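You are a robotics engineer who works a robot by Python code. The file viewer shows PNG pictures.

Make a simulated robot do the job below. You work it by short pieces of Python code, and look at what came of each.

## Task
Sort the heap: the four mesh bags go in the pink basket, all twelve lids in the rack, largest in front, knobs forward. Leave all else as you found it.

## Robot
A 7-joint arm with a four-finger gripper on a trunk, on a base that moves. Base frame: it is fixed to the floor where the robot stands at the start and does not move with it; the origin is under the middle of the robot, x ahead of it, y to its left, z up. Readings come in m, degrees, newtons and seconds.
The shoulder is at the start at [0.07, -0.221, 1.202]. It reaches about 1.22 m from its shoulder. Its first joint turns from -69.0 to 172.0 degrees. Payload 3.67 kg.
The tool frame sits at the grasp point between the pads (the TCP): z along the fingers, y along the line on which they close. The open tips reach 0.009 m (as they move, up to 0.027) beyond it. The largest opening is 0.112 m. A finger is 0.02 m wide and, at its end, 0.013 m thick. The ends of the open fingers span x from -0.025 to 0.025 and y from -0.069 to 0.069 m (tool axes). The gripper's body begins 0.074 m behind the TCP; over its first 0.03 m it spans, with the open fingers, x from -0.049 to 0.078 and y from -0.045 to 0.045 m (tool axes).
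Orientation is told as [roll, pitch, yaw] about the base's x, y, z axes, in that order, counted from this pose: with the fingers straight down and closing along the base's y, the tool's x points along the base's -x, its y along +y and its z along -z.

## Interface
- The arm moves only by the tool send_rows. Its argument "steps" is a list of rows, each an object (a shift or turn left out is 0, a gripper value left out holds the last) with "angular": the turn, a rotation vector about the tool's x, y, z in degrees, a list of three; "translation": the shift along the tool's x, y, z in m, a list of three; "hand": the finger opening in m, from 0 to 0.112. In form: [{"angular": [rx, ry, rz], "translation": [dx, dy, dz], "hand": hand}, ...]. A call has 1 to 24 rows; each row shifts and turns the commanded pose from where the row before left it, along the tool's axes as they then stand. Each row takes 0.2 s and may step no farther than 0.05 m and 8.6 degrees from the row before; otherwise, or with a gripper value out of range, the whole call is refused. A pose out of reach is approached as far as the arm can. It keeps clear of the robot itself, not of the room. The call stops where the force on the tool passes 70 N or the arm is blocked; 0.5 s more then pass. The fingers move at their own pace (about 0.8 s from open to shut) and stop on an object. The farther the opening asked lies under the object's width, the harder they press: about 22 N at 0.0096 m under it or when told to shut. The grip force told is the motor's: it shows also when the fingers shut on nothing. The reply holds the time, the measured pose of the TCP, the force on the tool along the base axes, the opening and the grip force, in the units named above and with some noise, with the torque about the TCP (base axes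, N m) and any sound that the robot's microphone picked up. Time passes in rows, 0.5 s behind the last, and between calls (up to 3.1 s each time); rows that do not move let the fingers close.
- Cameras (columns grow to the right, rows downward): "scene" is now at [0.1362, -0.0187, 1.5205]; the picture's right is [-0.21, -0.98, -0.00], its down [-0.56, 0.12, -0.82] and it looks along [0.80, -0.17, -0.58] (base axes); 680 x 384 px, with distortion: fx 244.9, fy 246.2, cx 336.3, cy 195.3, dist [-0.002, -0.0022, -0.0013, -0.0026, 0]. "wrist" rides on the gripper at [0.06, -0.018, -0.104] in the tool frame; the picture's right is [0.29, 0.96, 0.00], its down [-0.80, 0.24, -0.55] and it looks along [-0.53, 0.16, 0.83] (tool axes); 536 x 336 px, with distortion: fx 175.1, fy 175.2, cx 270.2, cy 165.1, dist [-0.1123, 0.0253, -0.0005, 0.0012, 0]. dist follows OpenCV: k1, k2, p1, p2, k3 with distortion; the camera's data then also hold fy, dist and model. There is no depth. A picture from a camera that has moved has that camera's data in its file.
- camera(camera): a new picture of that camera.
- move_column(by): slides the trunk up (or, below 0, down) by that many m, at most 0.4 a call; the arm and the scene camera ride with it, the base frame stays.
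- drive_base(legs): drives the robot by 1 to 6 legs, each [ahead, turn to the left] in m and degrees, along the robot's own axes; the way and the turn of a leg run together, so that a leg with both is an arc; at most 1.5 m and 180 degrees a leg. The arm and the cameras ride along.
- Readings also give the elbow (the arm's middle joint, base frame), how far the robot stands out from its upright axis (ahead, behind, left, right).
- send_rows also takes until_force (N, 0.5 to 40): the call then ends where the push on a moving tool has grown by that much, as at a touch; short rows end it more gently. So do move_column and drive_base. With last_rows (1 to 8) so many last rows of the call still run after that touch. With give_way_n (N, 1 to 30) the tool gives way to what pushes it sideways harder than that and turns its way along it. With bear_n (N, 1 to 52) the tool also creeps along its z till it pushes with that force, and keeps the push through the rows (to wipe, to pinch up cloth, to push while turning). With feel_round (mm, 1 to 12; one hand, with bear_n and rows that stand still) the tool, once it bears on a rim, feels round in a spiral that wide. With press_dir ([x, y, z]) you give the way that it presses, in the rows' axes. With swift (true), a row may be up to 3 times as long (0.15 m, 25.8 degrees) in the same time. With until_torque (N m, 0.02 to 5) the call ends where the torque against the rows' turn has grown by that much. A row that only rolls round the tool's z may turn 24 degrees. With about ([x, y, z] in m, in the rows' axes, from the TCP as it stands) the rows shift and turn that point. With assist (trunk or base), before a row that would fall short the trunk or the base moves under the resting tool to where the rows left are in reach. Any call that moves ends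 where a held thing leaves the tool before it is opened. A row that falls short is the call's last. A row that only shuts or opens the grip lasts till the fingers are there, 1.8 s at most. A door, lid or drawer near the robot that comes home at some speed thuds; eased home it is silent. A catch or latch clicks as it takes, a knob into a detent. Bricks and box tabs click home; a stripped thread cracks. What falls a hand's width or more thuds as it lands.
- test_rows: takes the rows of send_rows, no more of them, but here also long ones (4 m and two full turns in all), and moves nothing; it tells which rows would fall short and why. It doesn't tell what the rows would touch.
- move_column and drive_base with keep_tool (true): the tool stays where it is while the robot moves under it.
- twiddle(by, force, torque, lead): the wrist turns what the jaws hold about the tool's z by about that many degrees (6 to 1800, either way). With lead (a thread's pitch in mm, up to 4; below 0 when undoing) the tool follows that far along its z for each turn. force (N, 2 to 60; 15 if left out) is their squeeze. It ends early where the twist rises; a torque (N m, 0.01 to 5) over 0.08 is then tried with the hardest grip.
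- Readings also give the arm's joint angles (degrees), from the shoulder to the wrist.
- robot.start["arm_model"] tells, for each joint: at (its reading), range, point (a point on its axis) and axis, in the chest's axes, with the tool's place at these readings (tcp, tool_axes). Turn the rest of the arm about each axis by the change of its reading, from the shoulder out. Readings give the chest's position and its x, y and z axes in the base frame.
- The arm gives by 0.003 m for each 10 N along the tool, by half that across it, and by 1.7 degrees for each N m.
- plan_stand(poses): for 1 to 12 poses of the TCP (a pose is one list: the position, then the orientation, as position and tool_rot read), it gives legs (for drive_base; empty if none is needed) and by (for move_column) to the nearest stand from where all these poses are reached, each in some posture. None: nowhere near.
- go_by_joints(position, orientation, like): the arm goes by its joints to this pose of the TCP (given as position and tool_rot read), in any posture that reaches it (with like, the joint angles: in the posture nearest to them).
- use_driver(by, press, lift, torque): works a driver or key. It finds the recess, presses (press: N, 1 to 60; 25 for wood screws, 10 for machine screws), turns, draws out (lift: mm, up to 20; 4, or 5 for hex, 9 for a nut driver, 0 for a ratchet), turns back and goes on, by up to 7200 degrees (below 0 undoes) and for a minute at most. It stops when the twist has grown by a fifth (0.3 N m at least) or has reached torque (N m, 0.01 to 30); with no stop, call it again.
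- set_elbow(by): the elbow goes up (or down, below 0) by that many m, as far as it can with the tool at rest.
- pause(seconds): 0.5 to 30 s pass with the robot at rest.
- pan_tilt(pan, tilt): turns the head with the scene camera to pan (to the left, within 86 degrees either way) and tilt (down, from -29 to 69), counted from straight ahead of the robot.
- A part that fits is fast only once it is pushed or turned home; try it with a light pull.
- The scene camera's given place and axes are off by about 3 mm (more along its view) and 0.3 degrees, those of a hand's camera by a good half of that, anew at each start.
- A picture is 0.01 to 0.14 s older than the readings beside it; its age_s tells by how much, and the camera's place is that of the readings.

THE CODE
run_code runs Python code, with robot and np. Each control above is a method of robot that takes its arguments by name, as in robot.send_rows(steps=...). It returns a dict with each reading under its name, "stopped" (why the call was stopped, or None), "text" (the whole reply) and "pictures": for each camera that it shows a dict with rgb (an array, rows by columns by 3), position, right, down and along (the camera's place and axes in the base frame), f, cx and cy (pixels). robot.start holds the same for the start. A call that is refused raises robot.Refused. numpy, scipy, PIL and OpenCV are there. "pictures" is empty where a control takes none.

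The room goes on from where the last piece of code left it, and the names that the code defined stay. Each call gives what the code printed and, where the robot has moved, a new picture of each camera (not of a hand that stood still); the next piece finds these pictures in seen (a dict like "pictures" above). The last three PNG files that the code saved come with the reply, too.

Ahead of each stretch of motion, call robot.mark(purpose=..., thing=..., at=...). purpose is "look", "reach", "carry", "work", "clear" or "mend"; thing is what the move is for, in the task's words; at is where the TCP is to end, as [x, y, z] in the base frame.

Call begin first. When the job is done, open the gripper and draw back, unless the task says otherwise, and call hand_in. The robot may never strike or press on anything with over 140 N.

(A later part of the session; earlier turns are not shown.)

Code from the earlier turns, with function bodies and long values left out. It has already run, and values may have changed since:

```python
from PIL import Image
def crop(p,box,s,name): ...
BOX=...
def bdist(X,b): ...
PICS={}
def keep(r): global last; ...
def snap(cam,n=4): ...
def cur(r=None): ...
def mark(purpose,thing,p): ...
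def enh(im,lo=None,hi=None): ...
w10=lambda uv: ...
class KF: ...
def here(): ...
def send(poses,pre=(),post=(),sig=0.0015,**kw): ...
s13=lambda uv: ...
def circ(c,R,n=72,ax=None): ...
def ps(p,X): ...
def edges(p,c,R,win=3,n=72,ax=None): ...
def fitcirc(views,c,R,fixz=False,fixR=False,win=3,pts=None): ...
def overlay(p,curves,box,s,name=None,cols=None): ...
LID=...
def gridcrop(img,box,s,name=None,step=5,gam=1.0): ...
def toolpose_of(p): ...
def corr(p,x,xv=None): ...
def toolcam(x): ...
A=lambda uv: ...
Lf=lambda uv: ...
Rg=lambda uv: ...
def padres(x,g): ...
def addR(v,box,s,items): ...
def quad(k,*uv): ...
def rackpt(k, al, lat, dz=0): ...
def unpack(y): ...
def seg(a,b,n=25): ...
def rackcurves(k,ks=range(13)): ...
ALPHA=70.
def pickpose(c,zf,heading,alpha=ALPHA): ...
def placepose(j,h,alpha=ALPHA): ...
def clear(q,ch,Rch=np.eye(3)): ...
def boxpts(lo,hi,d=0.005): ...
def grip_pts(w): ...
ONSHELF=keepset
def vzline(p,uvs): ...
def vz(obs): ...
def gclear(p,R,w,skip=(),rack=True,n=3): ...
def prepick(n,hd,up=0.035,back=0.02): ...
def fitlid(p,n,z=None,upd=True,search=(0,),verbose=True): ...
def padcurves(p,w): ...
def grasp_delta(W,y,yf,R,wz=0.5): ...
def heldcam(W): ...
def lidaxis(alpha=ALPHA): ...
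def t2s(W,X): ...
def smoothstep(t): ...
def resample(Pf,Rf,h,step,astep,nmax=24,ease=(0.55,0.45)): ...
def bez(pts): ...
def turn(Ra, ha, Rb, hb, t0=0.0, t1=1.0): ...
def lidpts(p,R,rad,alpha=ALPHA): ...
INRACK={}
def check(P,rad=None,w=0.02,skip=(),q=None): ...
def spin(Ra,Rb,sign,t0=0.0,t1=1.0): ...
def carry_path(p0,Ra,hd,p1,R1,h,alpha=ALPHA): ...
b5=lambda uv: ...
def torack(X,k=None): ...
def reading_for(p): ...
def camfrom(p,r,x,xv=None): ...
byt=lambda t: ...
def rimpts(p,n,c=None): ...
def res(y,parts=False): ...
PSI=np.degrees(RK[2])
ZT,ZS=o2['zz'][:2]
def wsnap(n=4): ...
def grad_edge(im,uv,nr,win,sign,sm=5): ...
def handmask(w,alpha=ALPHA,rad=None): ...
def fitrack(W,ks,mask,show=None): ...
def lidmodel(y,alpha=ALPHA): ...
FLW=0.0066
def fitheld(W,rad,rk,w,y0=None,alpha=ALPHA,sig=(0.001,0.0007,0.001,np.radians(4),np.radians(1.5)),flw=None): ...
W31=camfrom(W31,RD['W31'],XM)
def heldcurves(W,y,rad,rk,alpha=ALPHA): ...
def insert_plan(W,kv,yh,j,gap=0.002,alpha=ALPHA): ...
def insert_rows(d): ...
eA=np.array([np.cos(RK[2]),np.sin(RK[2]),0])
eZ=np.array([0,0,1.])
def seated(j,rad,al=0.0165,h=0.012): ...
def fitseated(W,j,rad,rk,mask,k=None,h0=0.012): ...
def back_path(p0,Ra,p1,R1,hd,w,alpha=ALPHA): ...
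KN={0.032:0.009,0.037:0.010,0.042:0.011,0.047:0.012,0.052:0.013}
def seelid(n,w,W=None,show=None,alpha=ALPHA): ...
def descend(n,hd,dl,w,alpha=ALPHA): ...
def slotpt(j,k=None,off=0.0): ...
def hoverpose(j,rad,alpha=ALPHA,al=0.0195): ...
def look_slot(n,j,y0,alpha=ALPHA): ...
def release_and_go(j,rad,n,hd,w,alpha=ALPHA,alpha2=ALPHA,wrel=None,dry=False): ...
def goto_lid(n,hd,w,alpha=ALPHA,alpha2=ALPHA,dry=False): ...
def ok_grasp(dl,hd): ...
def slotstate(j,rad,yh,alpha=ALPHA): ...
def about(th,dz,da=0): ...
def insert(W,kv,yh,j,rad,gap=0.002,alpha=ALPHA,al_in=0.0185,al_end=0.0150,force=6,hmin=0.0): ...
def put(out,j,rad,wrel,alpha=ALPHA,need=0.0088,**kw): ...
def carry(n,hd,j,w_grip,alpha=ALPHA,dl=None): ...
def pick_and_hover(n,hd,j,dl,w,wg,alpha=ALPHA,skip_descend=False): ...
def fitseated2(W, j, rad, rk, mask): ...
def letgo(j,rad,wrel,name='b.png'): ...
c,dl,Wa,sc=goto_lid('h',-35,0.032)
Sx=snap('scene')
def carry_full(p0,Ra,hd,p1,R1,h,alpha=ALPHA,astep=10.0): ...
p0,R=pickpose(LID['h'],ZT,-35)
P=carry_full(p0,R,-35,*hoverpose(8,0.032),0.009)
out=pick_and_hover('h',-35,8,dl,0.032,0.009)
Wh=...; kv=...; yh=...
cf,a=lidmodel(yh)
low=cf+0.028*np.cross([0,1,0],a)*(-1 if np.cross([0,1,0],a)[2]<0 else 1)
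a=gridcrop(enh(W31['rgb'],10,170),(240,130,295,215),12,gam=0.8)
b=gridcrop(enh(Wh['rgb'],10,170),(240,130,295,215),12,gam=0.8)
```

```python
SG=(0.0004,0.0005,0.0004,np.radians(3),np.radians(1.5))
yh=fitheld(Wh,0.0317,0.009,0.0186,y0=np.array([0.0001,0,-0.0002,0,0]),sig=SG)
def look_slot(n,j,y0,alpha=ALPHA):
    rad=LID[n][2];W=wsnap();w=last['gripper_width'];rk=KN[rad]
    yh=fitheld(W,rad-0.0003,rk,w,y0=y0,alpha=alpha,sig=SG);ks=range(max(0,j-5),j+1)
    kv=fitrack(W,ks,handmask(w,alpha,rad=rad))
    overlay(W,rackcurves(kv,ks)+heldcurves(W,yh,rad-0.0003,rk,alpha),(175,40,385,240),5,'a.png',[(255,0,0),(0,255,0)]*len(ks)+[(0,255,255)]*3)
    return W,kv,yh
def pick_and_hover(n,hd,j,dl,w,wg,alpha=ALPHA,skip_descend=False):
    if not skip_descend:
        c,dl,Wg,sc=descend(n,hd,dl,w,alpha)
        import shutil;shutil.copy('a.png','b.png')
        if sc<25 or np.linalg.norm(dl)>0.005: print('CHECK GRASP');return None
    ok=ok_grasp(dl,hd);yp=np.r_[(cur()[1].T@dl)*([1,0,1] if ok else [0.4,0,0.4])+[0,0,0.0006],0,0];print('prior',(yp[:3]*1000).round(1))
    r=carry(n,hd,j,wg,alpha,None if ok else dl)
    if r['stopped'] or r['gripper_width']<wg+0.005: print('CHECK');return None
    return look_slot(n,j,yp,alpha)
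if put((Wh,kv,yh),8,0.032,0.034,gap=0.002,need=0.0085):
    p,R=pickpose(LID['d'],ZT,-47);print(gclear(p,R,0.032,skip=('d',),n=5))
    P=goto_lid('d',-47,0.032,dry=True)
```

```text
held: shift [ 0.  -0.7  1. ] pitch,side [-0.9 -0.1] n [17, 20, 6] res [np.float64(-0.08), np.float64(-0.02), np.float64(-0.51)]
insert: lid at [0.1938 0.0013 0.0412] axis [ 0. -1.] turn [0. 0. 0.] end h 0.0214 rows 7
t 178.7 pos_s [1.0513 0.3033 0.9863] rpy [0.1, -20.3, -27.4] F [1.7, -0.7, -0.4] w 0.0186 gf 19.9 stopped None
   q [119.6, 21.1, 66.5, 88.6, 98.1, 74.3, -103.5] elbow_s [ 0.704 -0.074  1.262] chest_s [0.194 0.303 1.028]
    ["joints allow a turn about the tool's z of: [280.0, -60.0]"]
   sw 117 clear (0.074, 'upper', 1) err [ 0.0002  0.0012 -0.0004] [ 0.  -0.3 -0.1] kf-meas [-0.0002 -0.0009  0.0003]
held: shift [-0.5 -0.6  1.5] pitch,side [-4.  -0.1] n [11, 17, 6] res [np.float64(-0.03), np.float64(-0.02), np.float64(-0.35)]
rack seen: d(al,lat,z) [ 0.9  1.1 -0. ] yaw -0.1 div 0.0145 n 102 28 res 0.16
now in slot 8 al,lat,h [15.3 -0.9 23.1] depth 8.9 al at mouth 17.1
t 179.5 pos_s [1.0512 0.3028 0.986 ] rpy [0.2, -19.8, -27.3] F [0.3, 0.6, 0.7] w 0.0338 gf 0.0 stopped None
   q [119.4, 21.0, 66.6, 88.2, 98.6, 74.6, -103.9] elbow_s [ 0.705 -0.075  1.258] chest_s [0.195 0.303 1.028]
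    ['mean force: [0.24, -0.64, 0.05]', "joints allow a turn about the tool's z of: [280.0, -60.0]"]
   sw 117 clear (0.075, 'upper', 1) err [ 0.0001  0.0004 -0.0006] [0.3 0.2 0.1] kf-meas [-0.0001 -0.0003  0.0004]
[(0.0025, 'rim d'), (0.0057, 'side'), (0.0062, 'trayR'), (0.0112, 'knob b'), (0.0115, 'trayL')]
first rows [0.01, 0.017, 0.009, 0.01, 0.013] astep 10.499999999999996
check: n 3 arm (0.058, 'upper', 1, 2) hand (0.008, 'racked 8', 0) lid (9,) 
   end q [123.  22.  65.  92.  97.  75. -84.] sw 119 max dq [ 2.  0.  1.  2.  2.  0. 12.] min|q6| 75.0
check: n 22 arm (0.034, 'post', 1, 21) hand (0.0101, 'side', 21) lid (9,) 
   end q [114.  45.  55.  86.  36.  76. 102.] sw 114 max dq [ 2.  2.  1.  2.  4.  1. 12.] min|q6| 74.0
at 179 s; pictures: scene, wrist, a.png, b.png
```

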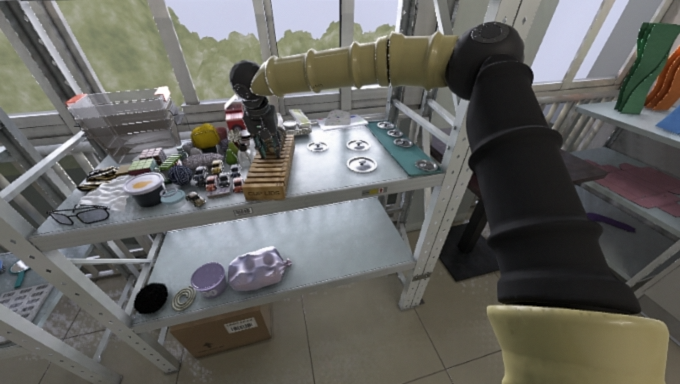

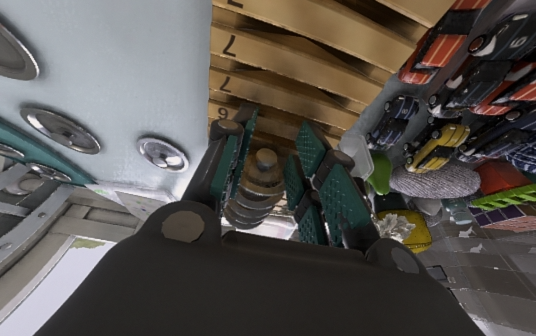

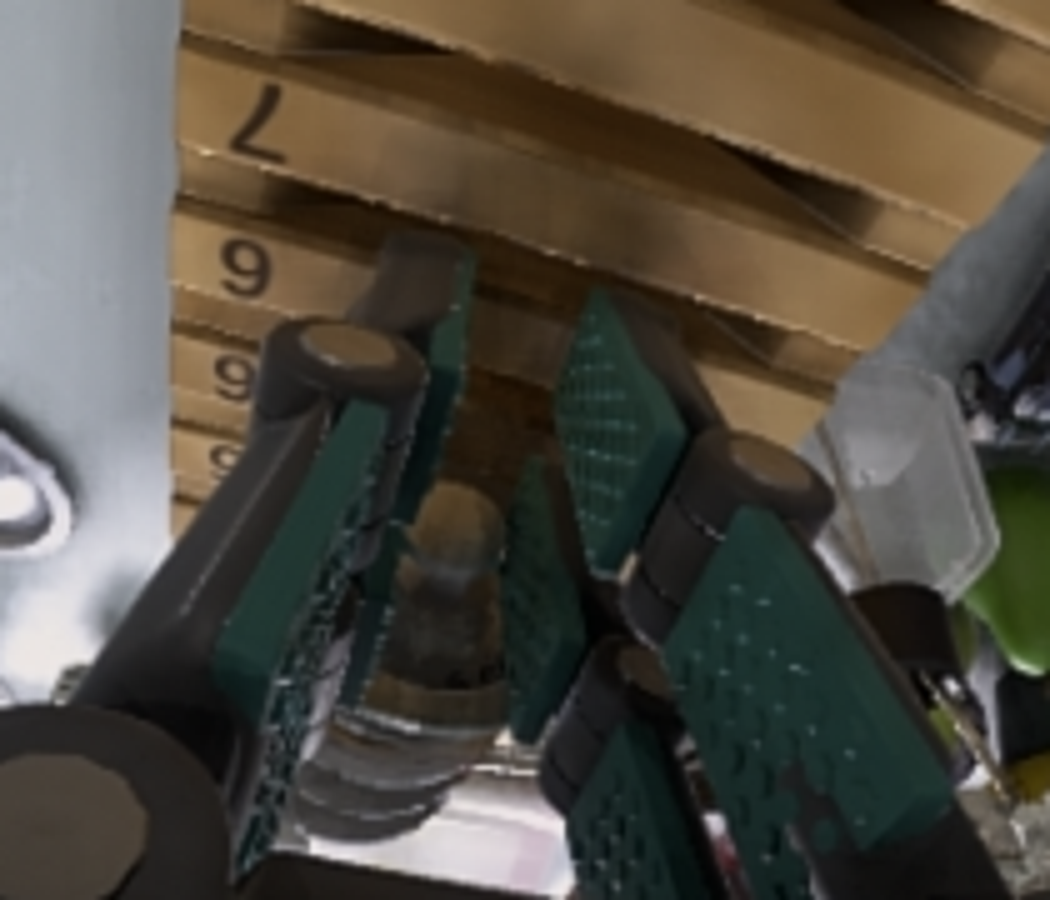

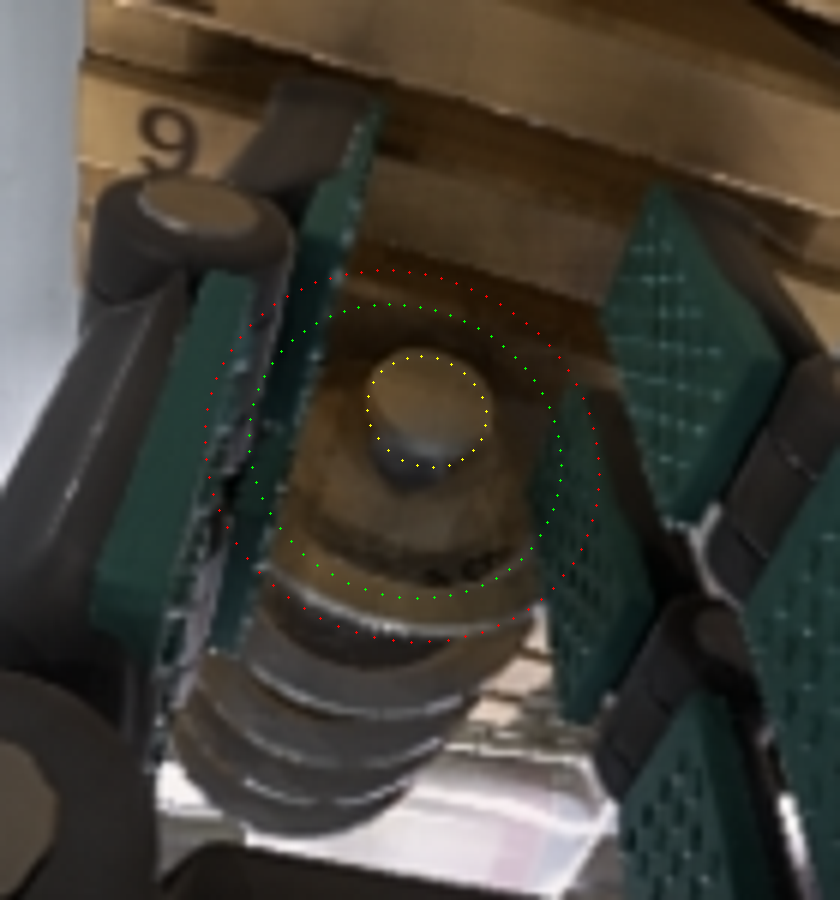

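```python
c,dl,Wa,sc=goto_lid('d',-46,0.032)
Sx=snap('scene');crop(Sx,(240,110,320,170),10,'c.png')
```

```text
first rows [0.01, 0.017, 0.009, 0.01, 0.013] astep 10.499999999999996
check: n 3 arm (0.058, 'upper', 1, 2) hand (0.008, 'racked 8', 0) lid (9,) 
   end q [123.  22.  65.  92.  97.  75. -84.] sw 119 max dq [ 2.  0.  1.  2.  2.  1. 12.] min|q6| 75.0
check: n 22 arm (0.033, 'post', 1, 21) hand (0.0099, 'side', 21) lid (9,) 
   end q [114.  46.  56.  87.  35.  75. 101.] sw 113 max dq [ 2.  2.  1.  2.  4.  1. 12.] min|q6| 73.0
t 184.7 pos_s [ 1.1769 -0.1892  0.971 ] rpy [0.0, 70.1, 119.6] F [0.0, 0.3, -0.5] w 0.0321 gf 0.0 stopped None
   q [112.8, 46.2, 57.1, 87.0, 34.2, 75.9, 100.6] elbow_s [ 0.625 -0.27   1.159] chest_s [0.195 0.302 1.027]
    ["joints allow a turn about the tool's z of: [110.0, -360.0]"]
   sw 112 clear (0.032, 'post', 1) err [-0.0003 -0.0002  0.0007] [-0.1 -0.1  0.2] kf-meas [ 0.0003  0.0002 -0.0005]
lid d inl 65 / 79 at [ 1.1904 -0.2028  0.9121] vs map [ 0.3 -0.5 -0.1] inner -0.7 to go [  4.7  -4.6 -23.8]
at 185 s; pictures: scene, wrist, a.png, c.png
```

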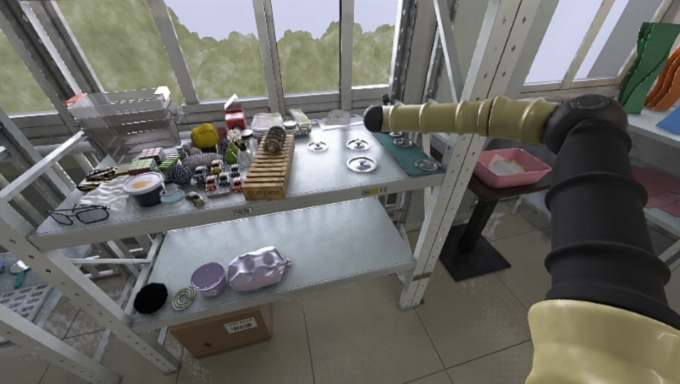

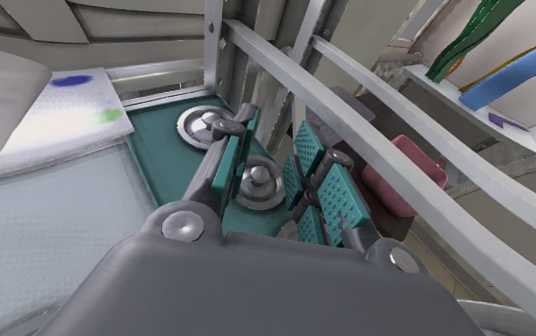

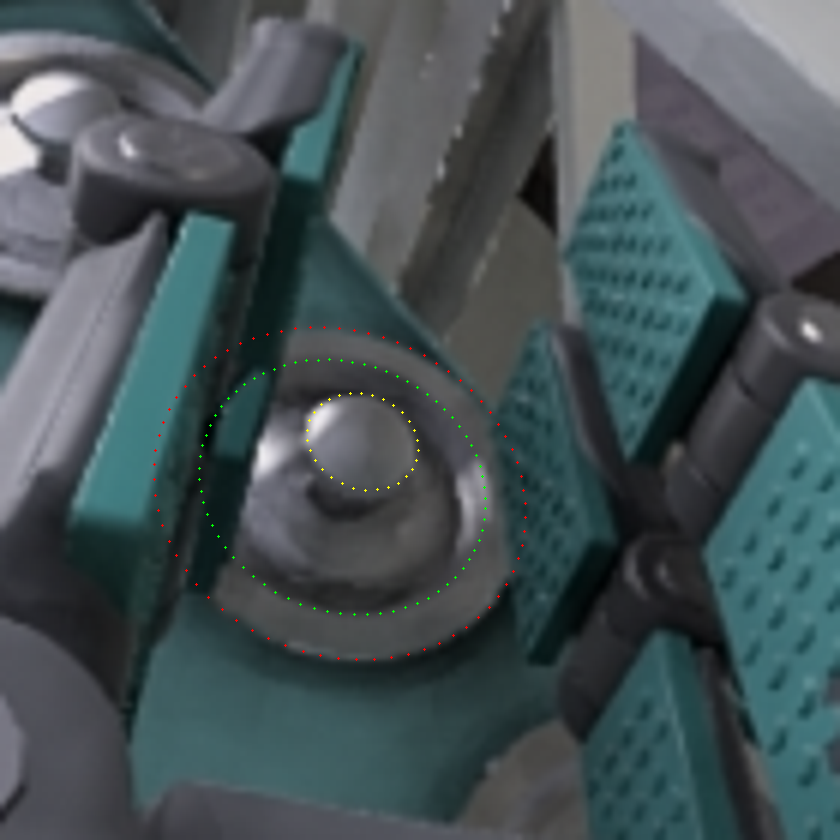

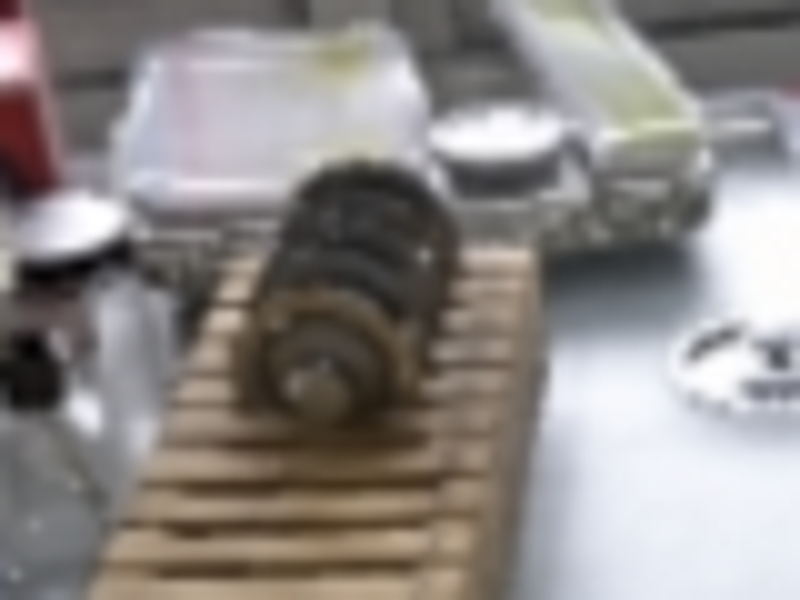

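```python
out=pick_and_hover('d',-46,7,dl,0.032,0.009)
if out: insert_plan(*out,7)
```

```text
t 186.0 pos_s [ 1.1805 -0.1937  0.9471] rpy [0.1, 70.0, 119.7] F [-0.4, 0.6, 0.6] w 0.0321 gf 0.1 stopped None
   q [110.4, 46.2, 57.8, 86.0, 32.7, 75.2, 101.5] elbow_s [ 0.628 -0.27   1.146] chest_s [0.195 0.304 1.028]
    ["joints allow a turn about the tool's z of: [80.0, -360.0]"]
   sw 112 clear (0.028, 'post', 1) err [-0.0013 -0.0001  0.0004] [-0.   0.   0.2] kf-meas [ 0.0009  0.     -0.0003]
lid d inl 52 / 64 at [ 1.1889 -0.203   0.9121] vs map [-1.2 -0.7 -0.1] inner -0.8 to go [-0.4 -0.3  0.1]
grasp rest: along -0.1 lat -0.5 up 0.1
prior [0.  0.  0.5]
check: n 21 arm (0.038, 'post', 1, 0) hand (0.0035, 'racked 8', 20) lid (0.0072, 'knobs', 0) 
   end q [ 122.   21.   66.   90.  100.   75. -103.] sw 118 max dq [ 2.  2.  1.  2.  4.  1. 12.] min|q6| 73.0
t 191.5 pos_s [1.0318 0.3081 1.0069] rpy [-0.1, -20.2, -27.3] F [-0.6, 0.8, -0.4] w 0.0188 gf 16.9 stopped None
   q [121.7, 21.2, 66.7, 90.3, 99.7, 75.4, -102.5] elbow_s [ 0.698 -0.074  1.28 ] chest_s [0.196 0.303 1.027]
    ["joints allow a turn about the tool's z of: [310.0, -70.0]"]
   sw 118 clear (0.06, 'upper', 1) err [0.0008 0.0005 0.    ] [-0.1 -0.2 -0. ] kf-meas [-0.0006 -0.0004 -0.0001]
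held: shift [-2.2 -0.1  3.4] pitch,side [-0.3 -0.2] n [18, 21, 6] res [np.float64(-0.01), np.float64(-0.03), np.float64(-0.3)]
rack seen: d(al,lat,z) [ 0.4 -0.3  0. ] yaw -0.05 div 0.0146 n 141 31 res 0.13
lid at [0.1732 0.001  0.0418] axis deg [ 0.2 -0.5] move [-0.0054 -0.001  -0.0219] centre then 0.0199
at 191 s; pictures: scene, wrist, b.png, a.png
```

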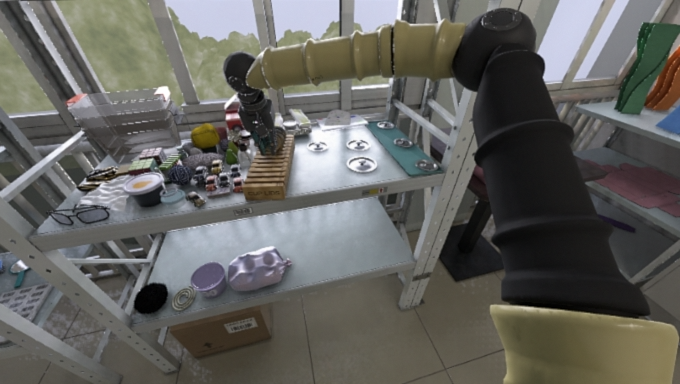

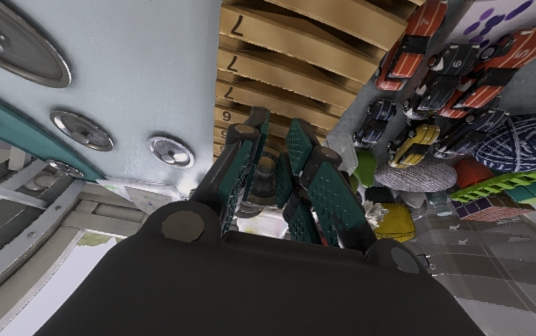

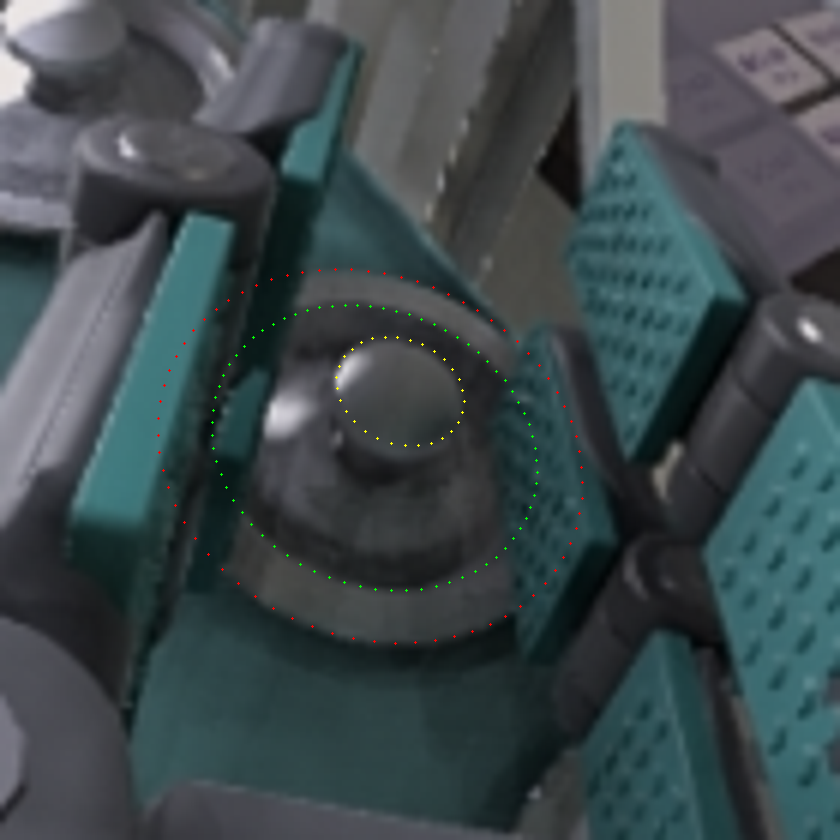

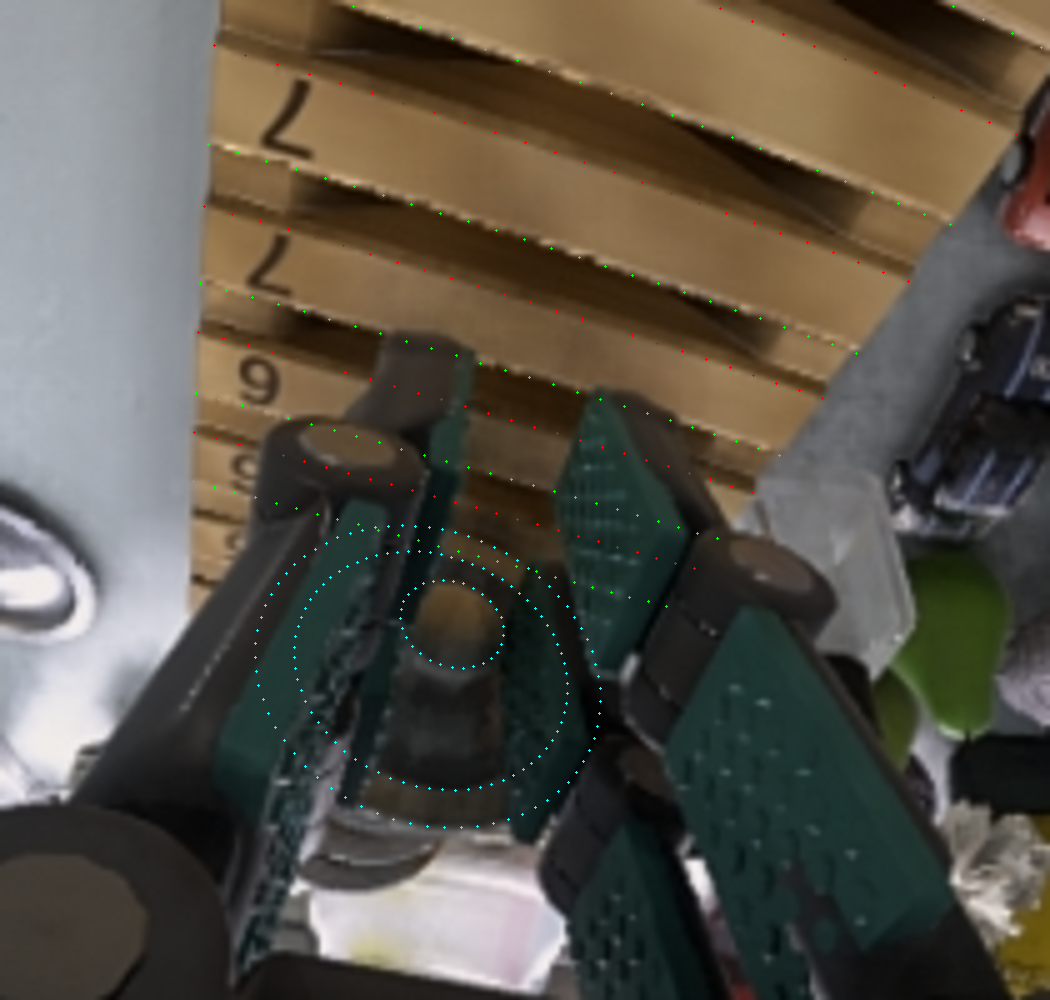

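```python
import inspect
SG=(0.0002,0.0004,0.0002,np.radians(3),np.radians(1.5))
yh=fitheld(out[0],0.0317,0.009,0.0188,y0=np.array([0,0,0.0005,0,0]),sig=SG)
overlay(out[0],heldcurves(out[0],yh,0.0317,0.009,ALPHA),(175,40,385,240),5,'a.png',[(0,255,255)]*3)
print(insert_plan(out[0],out[1],yh,7))
```

```text
held: shift [ 0.  -0.9  1. ] pitch,side [-2.  -0.4] n [19, 21, 5] res [np.float64(-0.03), np.float64(0.02), np.float64(-0.78)]
lid at [0.1703 0.0007 0.0436] axis deg [ 0.4 -2.2] move [-0.0031 -0.0007 -0.0219] centre then 0.0217
[-0.0032 -0.     -0.0219]
at 191 s; pictures: a.png
```

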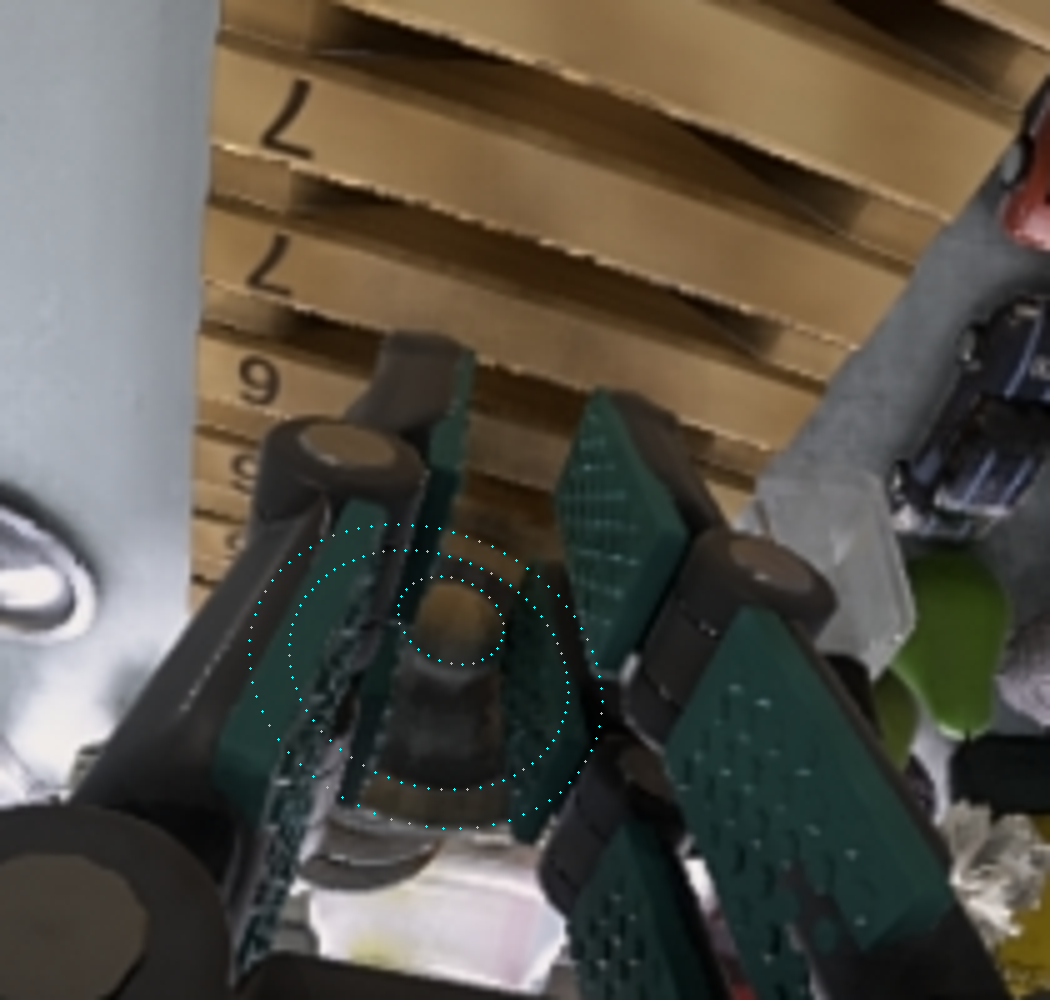

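```python
out=(out[0],out[1],yh)
print(put(out,7,0.032,0.034,gap=0.002,need=0.0085))
```

```text
insert: lid at [0.1703 0.0007 0.0436] axis [ 0.4 -2.2] turn [0.  2.2 0.4] end h 0.0217 rows 7
t 193.4 pos_s [1.0263 0.3069 0.9861] rpy [0.0, -17.8, -26.8] F [0.7, -0.3, -0.4] w 0.0188 gf 17.6 stopped None
   q [120.3, 21.6, 66.7, 90.8, 100.7, 75.1, -103.1] elbow_s [ 0.7   -0.077  1.263] chest_s [0.196 0.303 1.027]
    ["joints allow a turn about the tool's z of: [310.0, -70.0]"]
   sw 117 clear (0.074, 'upper', 1) err [-0.0003 -0.0009 -0.0002] [0.  0.  0.2] kf-meas [0.0001 0.0006 0.0001]
held: shift [-4.1  0.4  5.9] pitch,side [ 2.  -0.7] n [14, 16, 7] res [np.float64(0.0), np.float64(-0.03), np.float64(-0.13)]
rack seen: d(al,lat,z) [ 0.4 -0.7  0.9] yaw -0.01 div 0.0145 n 105 28 res 0.12
now in slot 7 al,lat,h [19.8 -0.6 16.3] depth 15.7 al at mouth 18.6
t 193.9 pos_s [1.0264 0.3066 0.986 ] rpy [0.0, -17.7, -26.9] F [1.2, 0.3, -0.3] w 0.0339 gf 0.1 stopped None
   q [120.3, 21.6, 66.7, 90.8, 100.7, 75.0, -103.2] elbow_s [ 0.7   -0.077  1.263] chest_s [0.196 0.303 1.027]
    ['mean force: [0.28, 0.27, 0.09]', "joints allow a turn about the tool's z of: [310.0, -70.0]"]
   sw 117 clear (0.074, 'upper', 1) err [-0.0001 -0.0009 -0.0002] [0.  0.1 0. ] kf-meas [0.     0.0007 0.0002]
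True
at 194 s; pictures: scene, wrist, a.png, b.png
```

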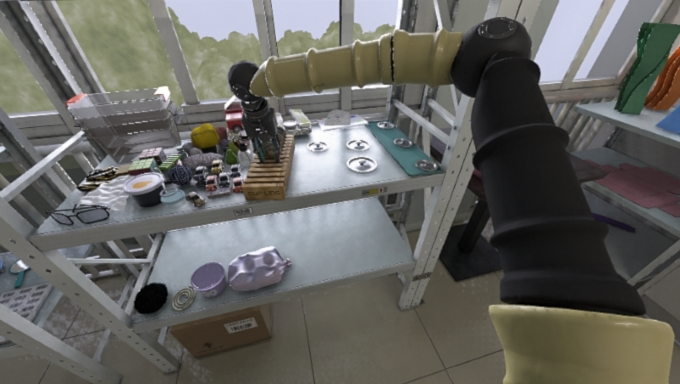

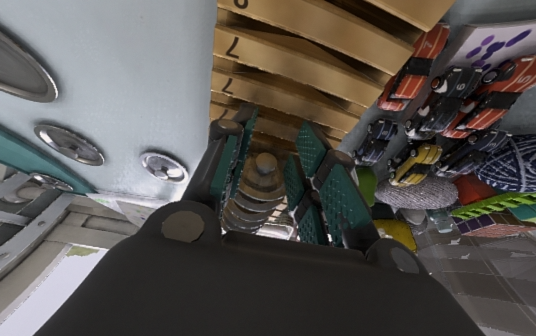

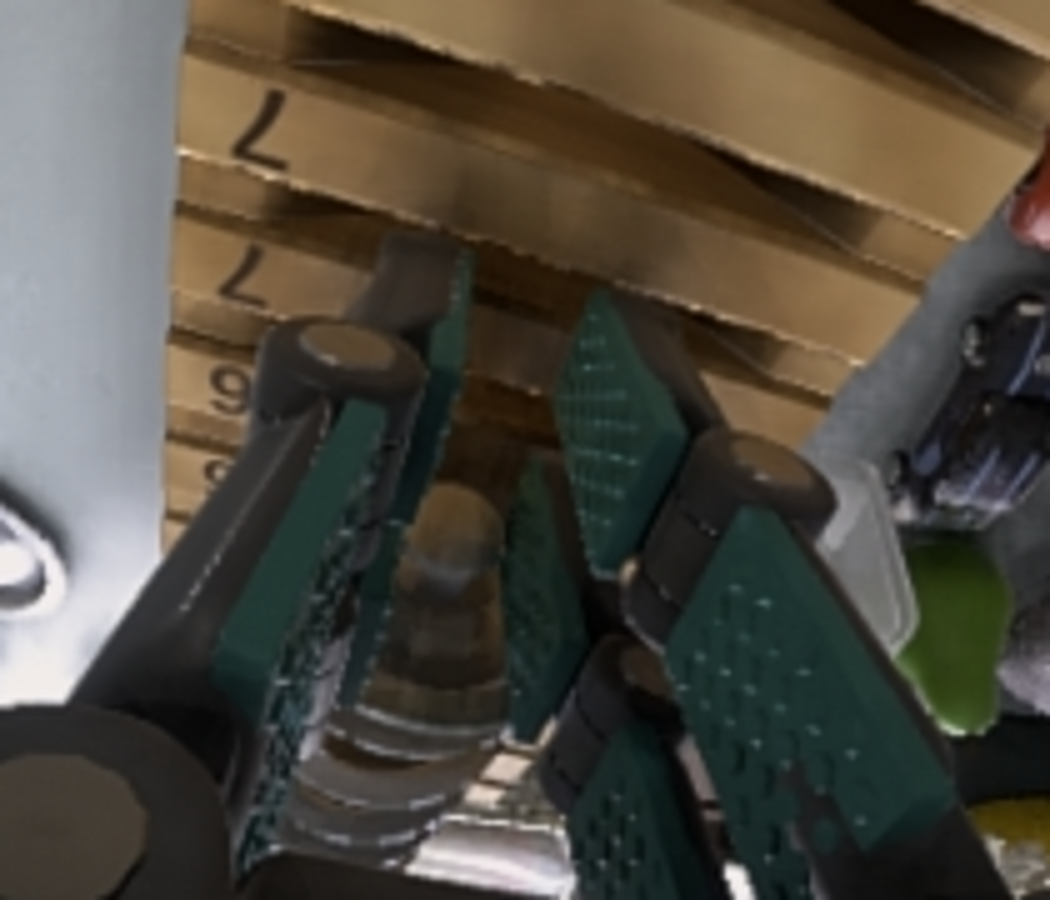

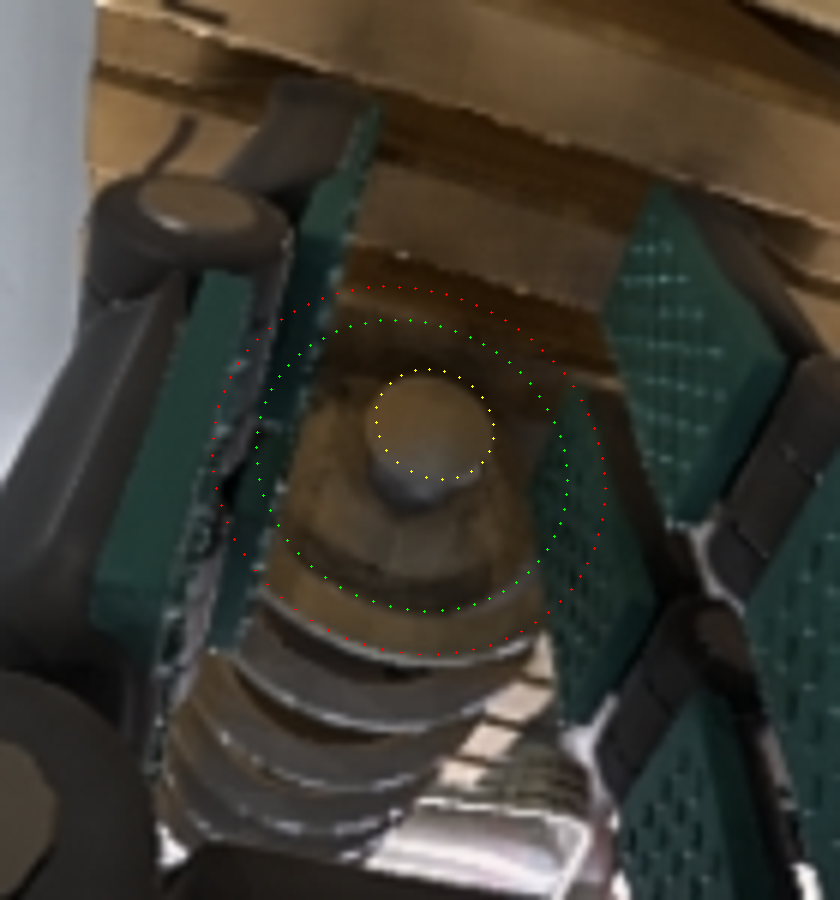

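```python
src=inspect.getsource(fitheld).replace("return np.r_[out/0.6,(y-y0)/sig]","o=out/0.6;return np.r_[np.sign(o)*np.sqrt(np.log1p(o*o)),(y-y0)/sig]").replace("loss='cauchy',x_scale=0.001,f_scale=1.0","x_scale=0.001")
exec(src)
SG=(0.0003,0.0004,0.0003,np.radians(3),np.radians(1.5))
print(fitheld(out[0],0.0317,0.009,0.0188,y0=np.array([0,0,0.0005,0,0]),sig=SG))
for hd in(-50,-45,-40):
    print(hd);P=goto_lid('f',hd,0.036,dry=True)
    p1,R1=pickpose(LID['f'],ZT,hd,ALPHA);print(gclear(p1,R1,0.036,n=3))
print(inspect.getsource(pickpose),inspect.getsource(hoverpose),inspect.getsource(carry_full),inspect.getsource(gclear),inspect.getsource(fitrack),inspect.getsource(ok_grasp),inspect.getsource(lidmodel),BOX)
```

```text
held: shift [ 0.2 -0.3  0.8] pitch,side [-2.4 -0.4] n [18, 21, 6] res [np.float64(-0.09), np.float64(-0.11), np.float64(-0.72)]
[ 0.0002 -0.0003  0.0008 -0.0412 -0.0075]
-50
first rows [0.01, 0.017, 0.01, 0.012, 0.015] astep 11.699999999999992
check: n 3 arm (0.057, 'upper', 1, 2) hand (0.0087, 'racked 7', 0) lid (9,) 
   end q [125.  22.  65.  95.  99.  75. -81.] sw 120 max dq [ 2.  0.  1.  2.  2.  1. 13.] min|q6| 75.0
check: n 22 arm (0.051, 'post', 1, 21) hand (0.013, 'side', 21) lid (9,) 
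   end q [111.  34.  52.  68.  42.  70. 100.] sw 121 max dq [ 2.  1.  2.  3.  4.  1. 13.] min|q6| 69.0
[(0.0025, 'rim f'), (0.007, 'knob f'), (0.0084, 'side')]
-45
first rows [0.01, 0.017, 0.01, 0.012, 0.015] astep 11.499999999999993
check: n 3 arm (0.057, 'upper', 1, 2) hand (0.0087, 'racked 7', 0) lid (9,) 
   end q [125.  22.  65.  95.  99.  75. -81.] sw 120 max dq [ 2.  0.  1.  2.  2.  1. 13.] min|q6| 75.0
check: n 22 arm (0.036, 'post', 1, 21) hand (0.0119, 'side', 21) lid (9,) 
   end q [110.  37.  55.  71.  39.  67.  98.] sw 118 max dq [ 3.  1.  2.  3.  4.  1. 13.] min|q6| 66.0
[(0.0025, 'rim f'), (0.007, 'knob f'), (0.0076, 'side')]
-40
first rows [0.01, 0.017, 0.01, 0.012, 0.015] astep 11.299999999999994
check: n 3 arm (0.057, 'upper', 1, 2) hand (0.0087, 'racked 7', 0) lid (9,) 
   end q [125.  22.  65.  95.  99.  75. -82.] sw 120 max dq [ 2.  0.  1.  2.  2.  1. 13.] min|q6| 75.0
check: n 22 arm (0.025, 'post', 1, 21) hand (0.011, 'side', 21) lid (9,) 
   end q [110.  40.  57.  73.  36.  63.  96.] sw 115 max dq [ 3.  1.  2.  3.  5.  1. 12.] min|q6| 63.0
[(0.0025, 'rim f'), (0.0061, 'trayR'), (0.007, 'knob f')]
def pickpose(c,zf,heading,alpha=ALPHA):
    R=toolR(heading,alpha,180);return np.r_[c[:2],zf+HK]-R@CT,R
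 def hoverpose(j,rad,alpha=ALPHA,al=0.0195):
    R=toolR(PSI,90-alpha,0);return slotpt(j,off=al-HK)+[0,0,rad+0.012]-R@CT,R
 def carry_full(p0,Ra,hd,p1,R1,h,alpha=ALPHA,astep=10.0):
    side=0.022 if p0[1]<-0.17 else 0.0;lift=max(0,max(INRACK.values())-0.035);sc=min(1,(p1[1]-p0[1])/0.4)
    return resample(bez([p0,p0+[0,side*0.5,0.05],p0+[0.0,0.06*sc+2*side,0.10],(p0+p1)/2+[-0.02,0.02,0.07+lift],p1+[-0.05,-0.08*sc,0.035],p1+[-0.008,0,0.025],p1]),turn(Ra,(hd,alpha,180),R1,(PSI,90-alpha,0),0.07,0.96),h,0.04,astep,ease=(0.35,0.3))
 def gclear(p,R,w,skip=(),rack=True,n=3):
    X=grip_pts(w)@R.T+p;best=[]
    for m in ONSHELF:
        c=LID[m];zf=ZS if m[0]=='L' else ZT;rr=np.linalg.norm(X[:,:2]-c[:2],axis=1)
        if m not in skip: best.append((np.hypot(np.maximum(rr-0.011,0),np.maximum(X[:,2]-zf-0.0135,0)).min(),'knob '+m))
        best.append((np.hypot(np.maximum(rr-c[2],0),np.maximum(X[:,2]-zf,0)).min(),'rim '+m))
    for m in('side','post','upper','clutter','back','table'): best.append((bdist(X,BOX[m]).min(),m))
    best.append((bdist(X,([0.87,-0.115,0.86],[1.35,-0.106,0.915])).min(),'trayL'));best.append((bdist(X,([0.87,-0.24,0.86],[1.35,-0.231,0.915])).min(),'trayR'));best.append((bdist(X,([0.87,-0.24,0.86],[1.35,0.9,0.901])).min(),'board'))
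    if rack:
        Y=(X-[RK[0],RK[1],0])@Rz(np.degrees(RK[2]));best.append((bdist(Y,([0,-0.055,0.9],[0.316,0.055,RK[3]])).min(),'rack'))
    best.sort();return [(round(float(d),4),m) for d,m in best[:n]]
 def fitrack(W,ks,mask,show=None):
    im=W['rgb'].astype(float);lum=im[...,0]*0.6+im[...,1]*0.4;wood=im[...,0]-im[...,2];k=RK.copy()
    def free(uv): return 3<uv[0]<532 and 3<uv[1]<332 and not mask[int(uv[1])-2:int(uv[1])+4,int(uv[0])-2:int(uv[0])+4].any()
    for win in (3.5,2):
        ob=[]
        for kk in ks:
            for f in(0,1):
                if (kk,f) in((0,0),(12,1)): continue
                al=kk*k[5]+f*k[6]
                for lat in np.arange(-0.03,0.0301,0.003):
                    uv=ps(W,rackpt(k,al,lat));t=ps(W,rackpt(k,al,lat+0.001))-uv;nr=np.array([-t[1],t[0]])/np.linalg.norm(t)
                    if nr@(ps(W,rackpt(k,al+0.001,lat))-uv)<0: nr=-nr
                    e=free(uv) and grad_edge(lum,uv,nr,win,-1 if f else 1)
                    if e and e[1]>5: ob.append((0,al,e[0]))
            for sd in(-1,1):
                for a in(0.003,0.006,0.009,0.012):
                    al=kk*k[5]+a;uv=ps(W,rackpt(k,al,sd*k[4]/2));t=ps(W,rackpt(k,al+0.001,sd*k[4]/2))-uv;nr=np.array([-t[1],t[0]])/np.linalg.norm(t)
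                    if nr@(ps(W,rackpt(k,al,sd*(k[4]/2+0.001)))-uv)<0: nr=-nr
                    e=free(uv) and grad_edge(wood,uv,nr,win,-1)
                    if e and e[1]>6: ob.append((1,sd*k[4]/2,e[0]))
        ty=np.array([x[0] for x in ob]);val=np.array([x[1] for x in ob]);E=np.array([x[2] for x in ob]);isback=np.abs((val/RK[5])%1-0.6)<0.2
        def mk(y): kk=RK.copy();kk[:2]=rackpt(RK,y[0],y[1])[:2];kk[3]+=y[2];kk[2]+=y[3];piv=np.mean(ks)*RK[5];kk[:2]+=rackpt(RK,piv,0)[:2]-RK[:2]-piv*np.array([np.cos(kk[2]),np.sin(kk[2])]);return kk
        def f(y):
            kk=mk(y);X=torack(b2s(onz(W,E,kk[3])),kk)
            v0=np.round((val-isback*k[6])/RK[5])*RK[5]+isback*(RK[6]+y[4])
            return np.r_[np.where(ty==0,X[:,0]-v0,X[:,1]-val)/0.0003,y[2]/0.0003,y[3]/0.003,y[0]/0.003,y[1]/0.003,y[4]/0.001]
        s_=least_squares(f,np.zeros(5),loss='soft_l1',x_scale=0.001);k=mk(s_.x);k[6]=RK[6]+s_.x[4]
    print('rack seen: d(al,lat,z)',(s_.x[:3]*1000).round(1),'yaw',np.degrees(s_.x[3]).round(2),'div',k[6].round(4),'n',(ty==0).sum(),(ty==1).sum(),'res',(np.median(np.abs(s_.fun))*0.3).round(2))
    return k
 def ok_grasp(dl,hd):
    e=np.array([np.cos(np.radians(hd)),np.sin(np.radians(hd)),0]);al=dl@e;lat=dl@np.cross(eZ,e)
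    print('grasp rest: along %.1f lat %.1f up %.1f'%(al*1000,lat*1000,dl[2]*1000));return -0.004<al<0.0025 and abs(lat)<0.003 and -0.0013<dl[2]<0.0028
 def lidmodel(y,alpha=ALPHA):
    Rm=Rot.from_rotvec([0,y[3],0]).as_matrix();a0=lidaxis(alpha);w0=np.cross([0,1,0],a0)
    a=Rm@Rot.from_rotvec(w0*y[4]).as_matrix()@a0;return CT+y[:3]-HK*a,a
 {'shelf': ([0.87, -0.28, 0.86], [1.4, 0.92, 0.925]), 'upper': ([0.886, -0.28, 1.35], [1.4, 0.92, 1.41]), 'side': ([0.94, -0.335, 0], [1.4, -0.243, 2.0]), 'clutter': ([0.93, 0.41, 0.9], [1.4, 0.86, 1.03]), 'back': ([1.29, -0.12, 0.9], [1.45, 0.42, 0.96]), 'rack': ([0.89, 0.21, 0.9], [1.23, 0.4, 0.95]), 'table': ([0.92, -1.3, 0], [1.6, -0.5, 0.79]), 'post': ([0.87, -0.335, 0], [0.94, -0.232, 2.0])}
at 194 s; pictures: none, as the robot has not moved
```

```python
c,dl,Wa,sc=goto_lid('f',-50,0.036)
```

```text
first rows [0.01, 0.017, 0.01, 0.012, 0.015] astep 11.699999999999992
check: n 3 arm (0.057, 'upper', 1, 2) hand (0.0087, 'racked 7', 0) lid (9,) 
   end q [125.  22.  65.  95.  99.  75. -81.] sw 120 max dq [ 2.  0.  1.  2.  2.  1. 13.] min|q6| 75.0
check: n 22 arm (0.051, 'post', 1, 21) hand (0.013, 'side', 21) lid (9,) 
   end q [111.  34.  52.  68.  42.  70. 100.] sw 121 max dq [ 2.  1.  2.  3.  4.  1. 13.] min|q6| 69.0
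t 199.2 pos_s [ 1.2626 -0.1861  0.9703] rpy [0.1, 70.0, 115.7] F [-0.2, 0.5, -0.6] w 0.0361 gf 0.1 stopped None
   q [110.1, 34.5, 53.2, 67.7, 41.7, 70.4, 100.0] elbow_s [ 0.69  -0.191  1.159] chest_s [0.196 0.303 1.028]
    ["joints allow a turn about the tool's z of: [80.0, -290.0]"]
   sw 120 clear (0.048, 'post', 1) err [-0.0012 -0.0017  0.    ] [-0.   0.   0.2] kf-meas [ 0.0009  0.0014 -0.    ]
lid f inl 60 / 70 at [ 1.2757 -0.2003  0.9121] vs map [-0.  -1.6 -0.1] inner -0.7 to go [  5.1  -4.5 -23.1]
at 199 s; pictures: scene, wrist, a.png
```

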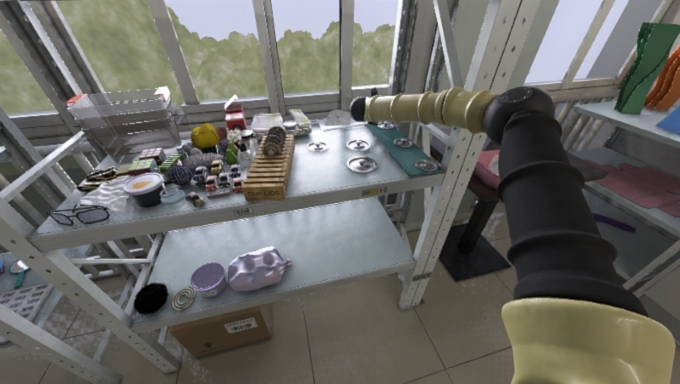

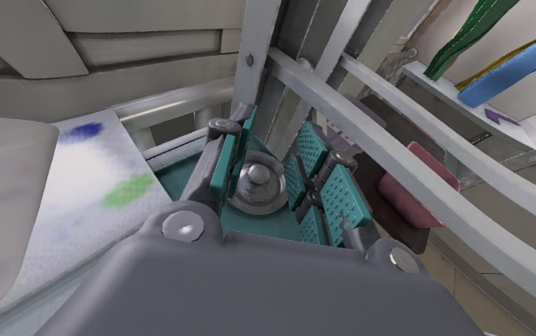

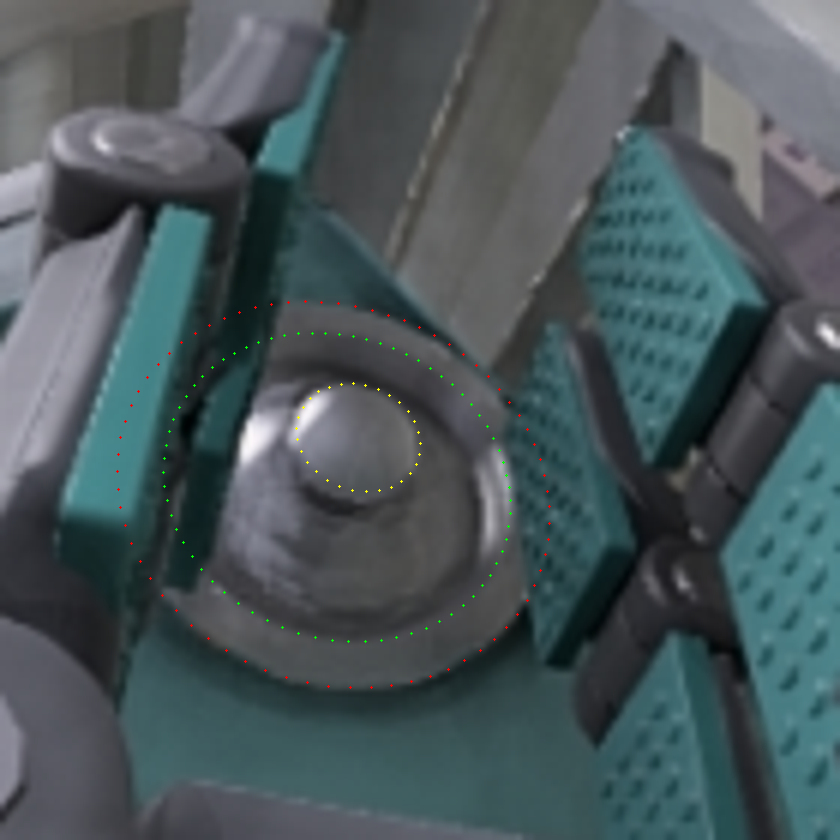

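```python
out=pick_and_hover('f',-50,6,dl,0.036,0.011)
if out: insert_plan(*out,6)
```

```text
t 200.3 pos_s [ 1.2694 -0.1901  0.9474] rpy [0.4, 70.0, 115.6] F [0.6, 0.2, 1.0] w 0.0361 gf 0.0 stopped None
   q [108.4, 33.9, 52.9, 66.2, 41.1, 69.2, 101.0] elbow_s [ 0.696 -0.182  1.148] chest_s [0.196 0.303 1.028]
    ["joints allow a turn about the tool's z of: [80.0, -290.0]"]
   sw 120 clear (0.033, 'shelf', 2) err [ 0.0009 -0.0008  0.0002] [-0.1  0.1 -0.2] kf-meas [-0.0006  0.0006 -0.0001]
lid f inl 50 / 61 at [ 1.2763 -0.2     0.9122] vs map [ 0.5 -1.4  0. ] inner -0.7 to go [-1.1 -0.3 -0.1]
grasp rest: along -0.5 lat -1.0 up -0.1
prior [-0.3  0.   0.2]
check: n 21 arm (0.051, 'upper', 1, 17) hand (0.0035, 'racked 7', 20) lid (0.0072, 'knobs', 0) 
   end q [ 124.   21.   65.   94.  101.   74. -100.] sw 120 max dq [ 2.  1.  2.  3.  4.  1. 12.] min|q6| 68.0
t 205.8 pos_s [1.0067 0.313  1.0135] rpy [0.1, -19.8, -27.5] F [0.5, -0.4, 0.2] w 0.0204 gf 19.0 stopped None
   q [124.2, 21.3, 65.5, 93.6, 101.5, 74.7, -100.4] elbow_s [ 0.683 -0.075  1.294] chest_s [0.195 0.304 1.028]
    ["joints allow a turn about the tool's z of: [300.0, -70.0]"]
   sw 120 clear (0.055, 'upper', 1) err [ 0.0001 -0.0002  0.0016] [ 0.1  0.2 -0.2] kf-meas [-0.      0.0001 -0.0012]
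held: shift [-0.8 -0.1 -0.2] pitch,side [-1.6 -0.6] n [20, 24, 7] res [np.float64(0.03), np.float64(0.0), np.float64(-0.63)]
rack seen: d(al,lat,z) [ 0.8 -0.3  0.2] yaw -0.05 div 0.0145 n 143 32 res 0.12
lid at [0.1446 0.0001 0.051 ] axis deg [ 0.8 -1.4] move [-0.0021 -0.0001 -0.0284] centre then 0.0226
at 206 s; pictures: scene, wrist, b.png, a.png
```

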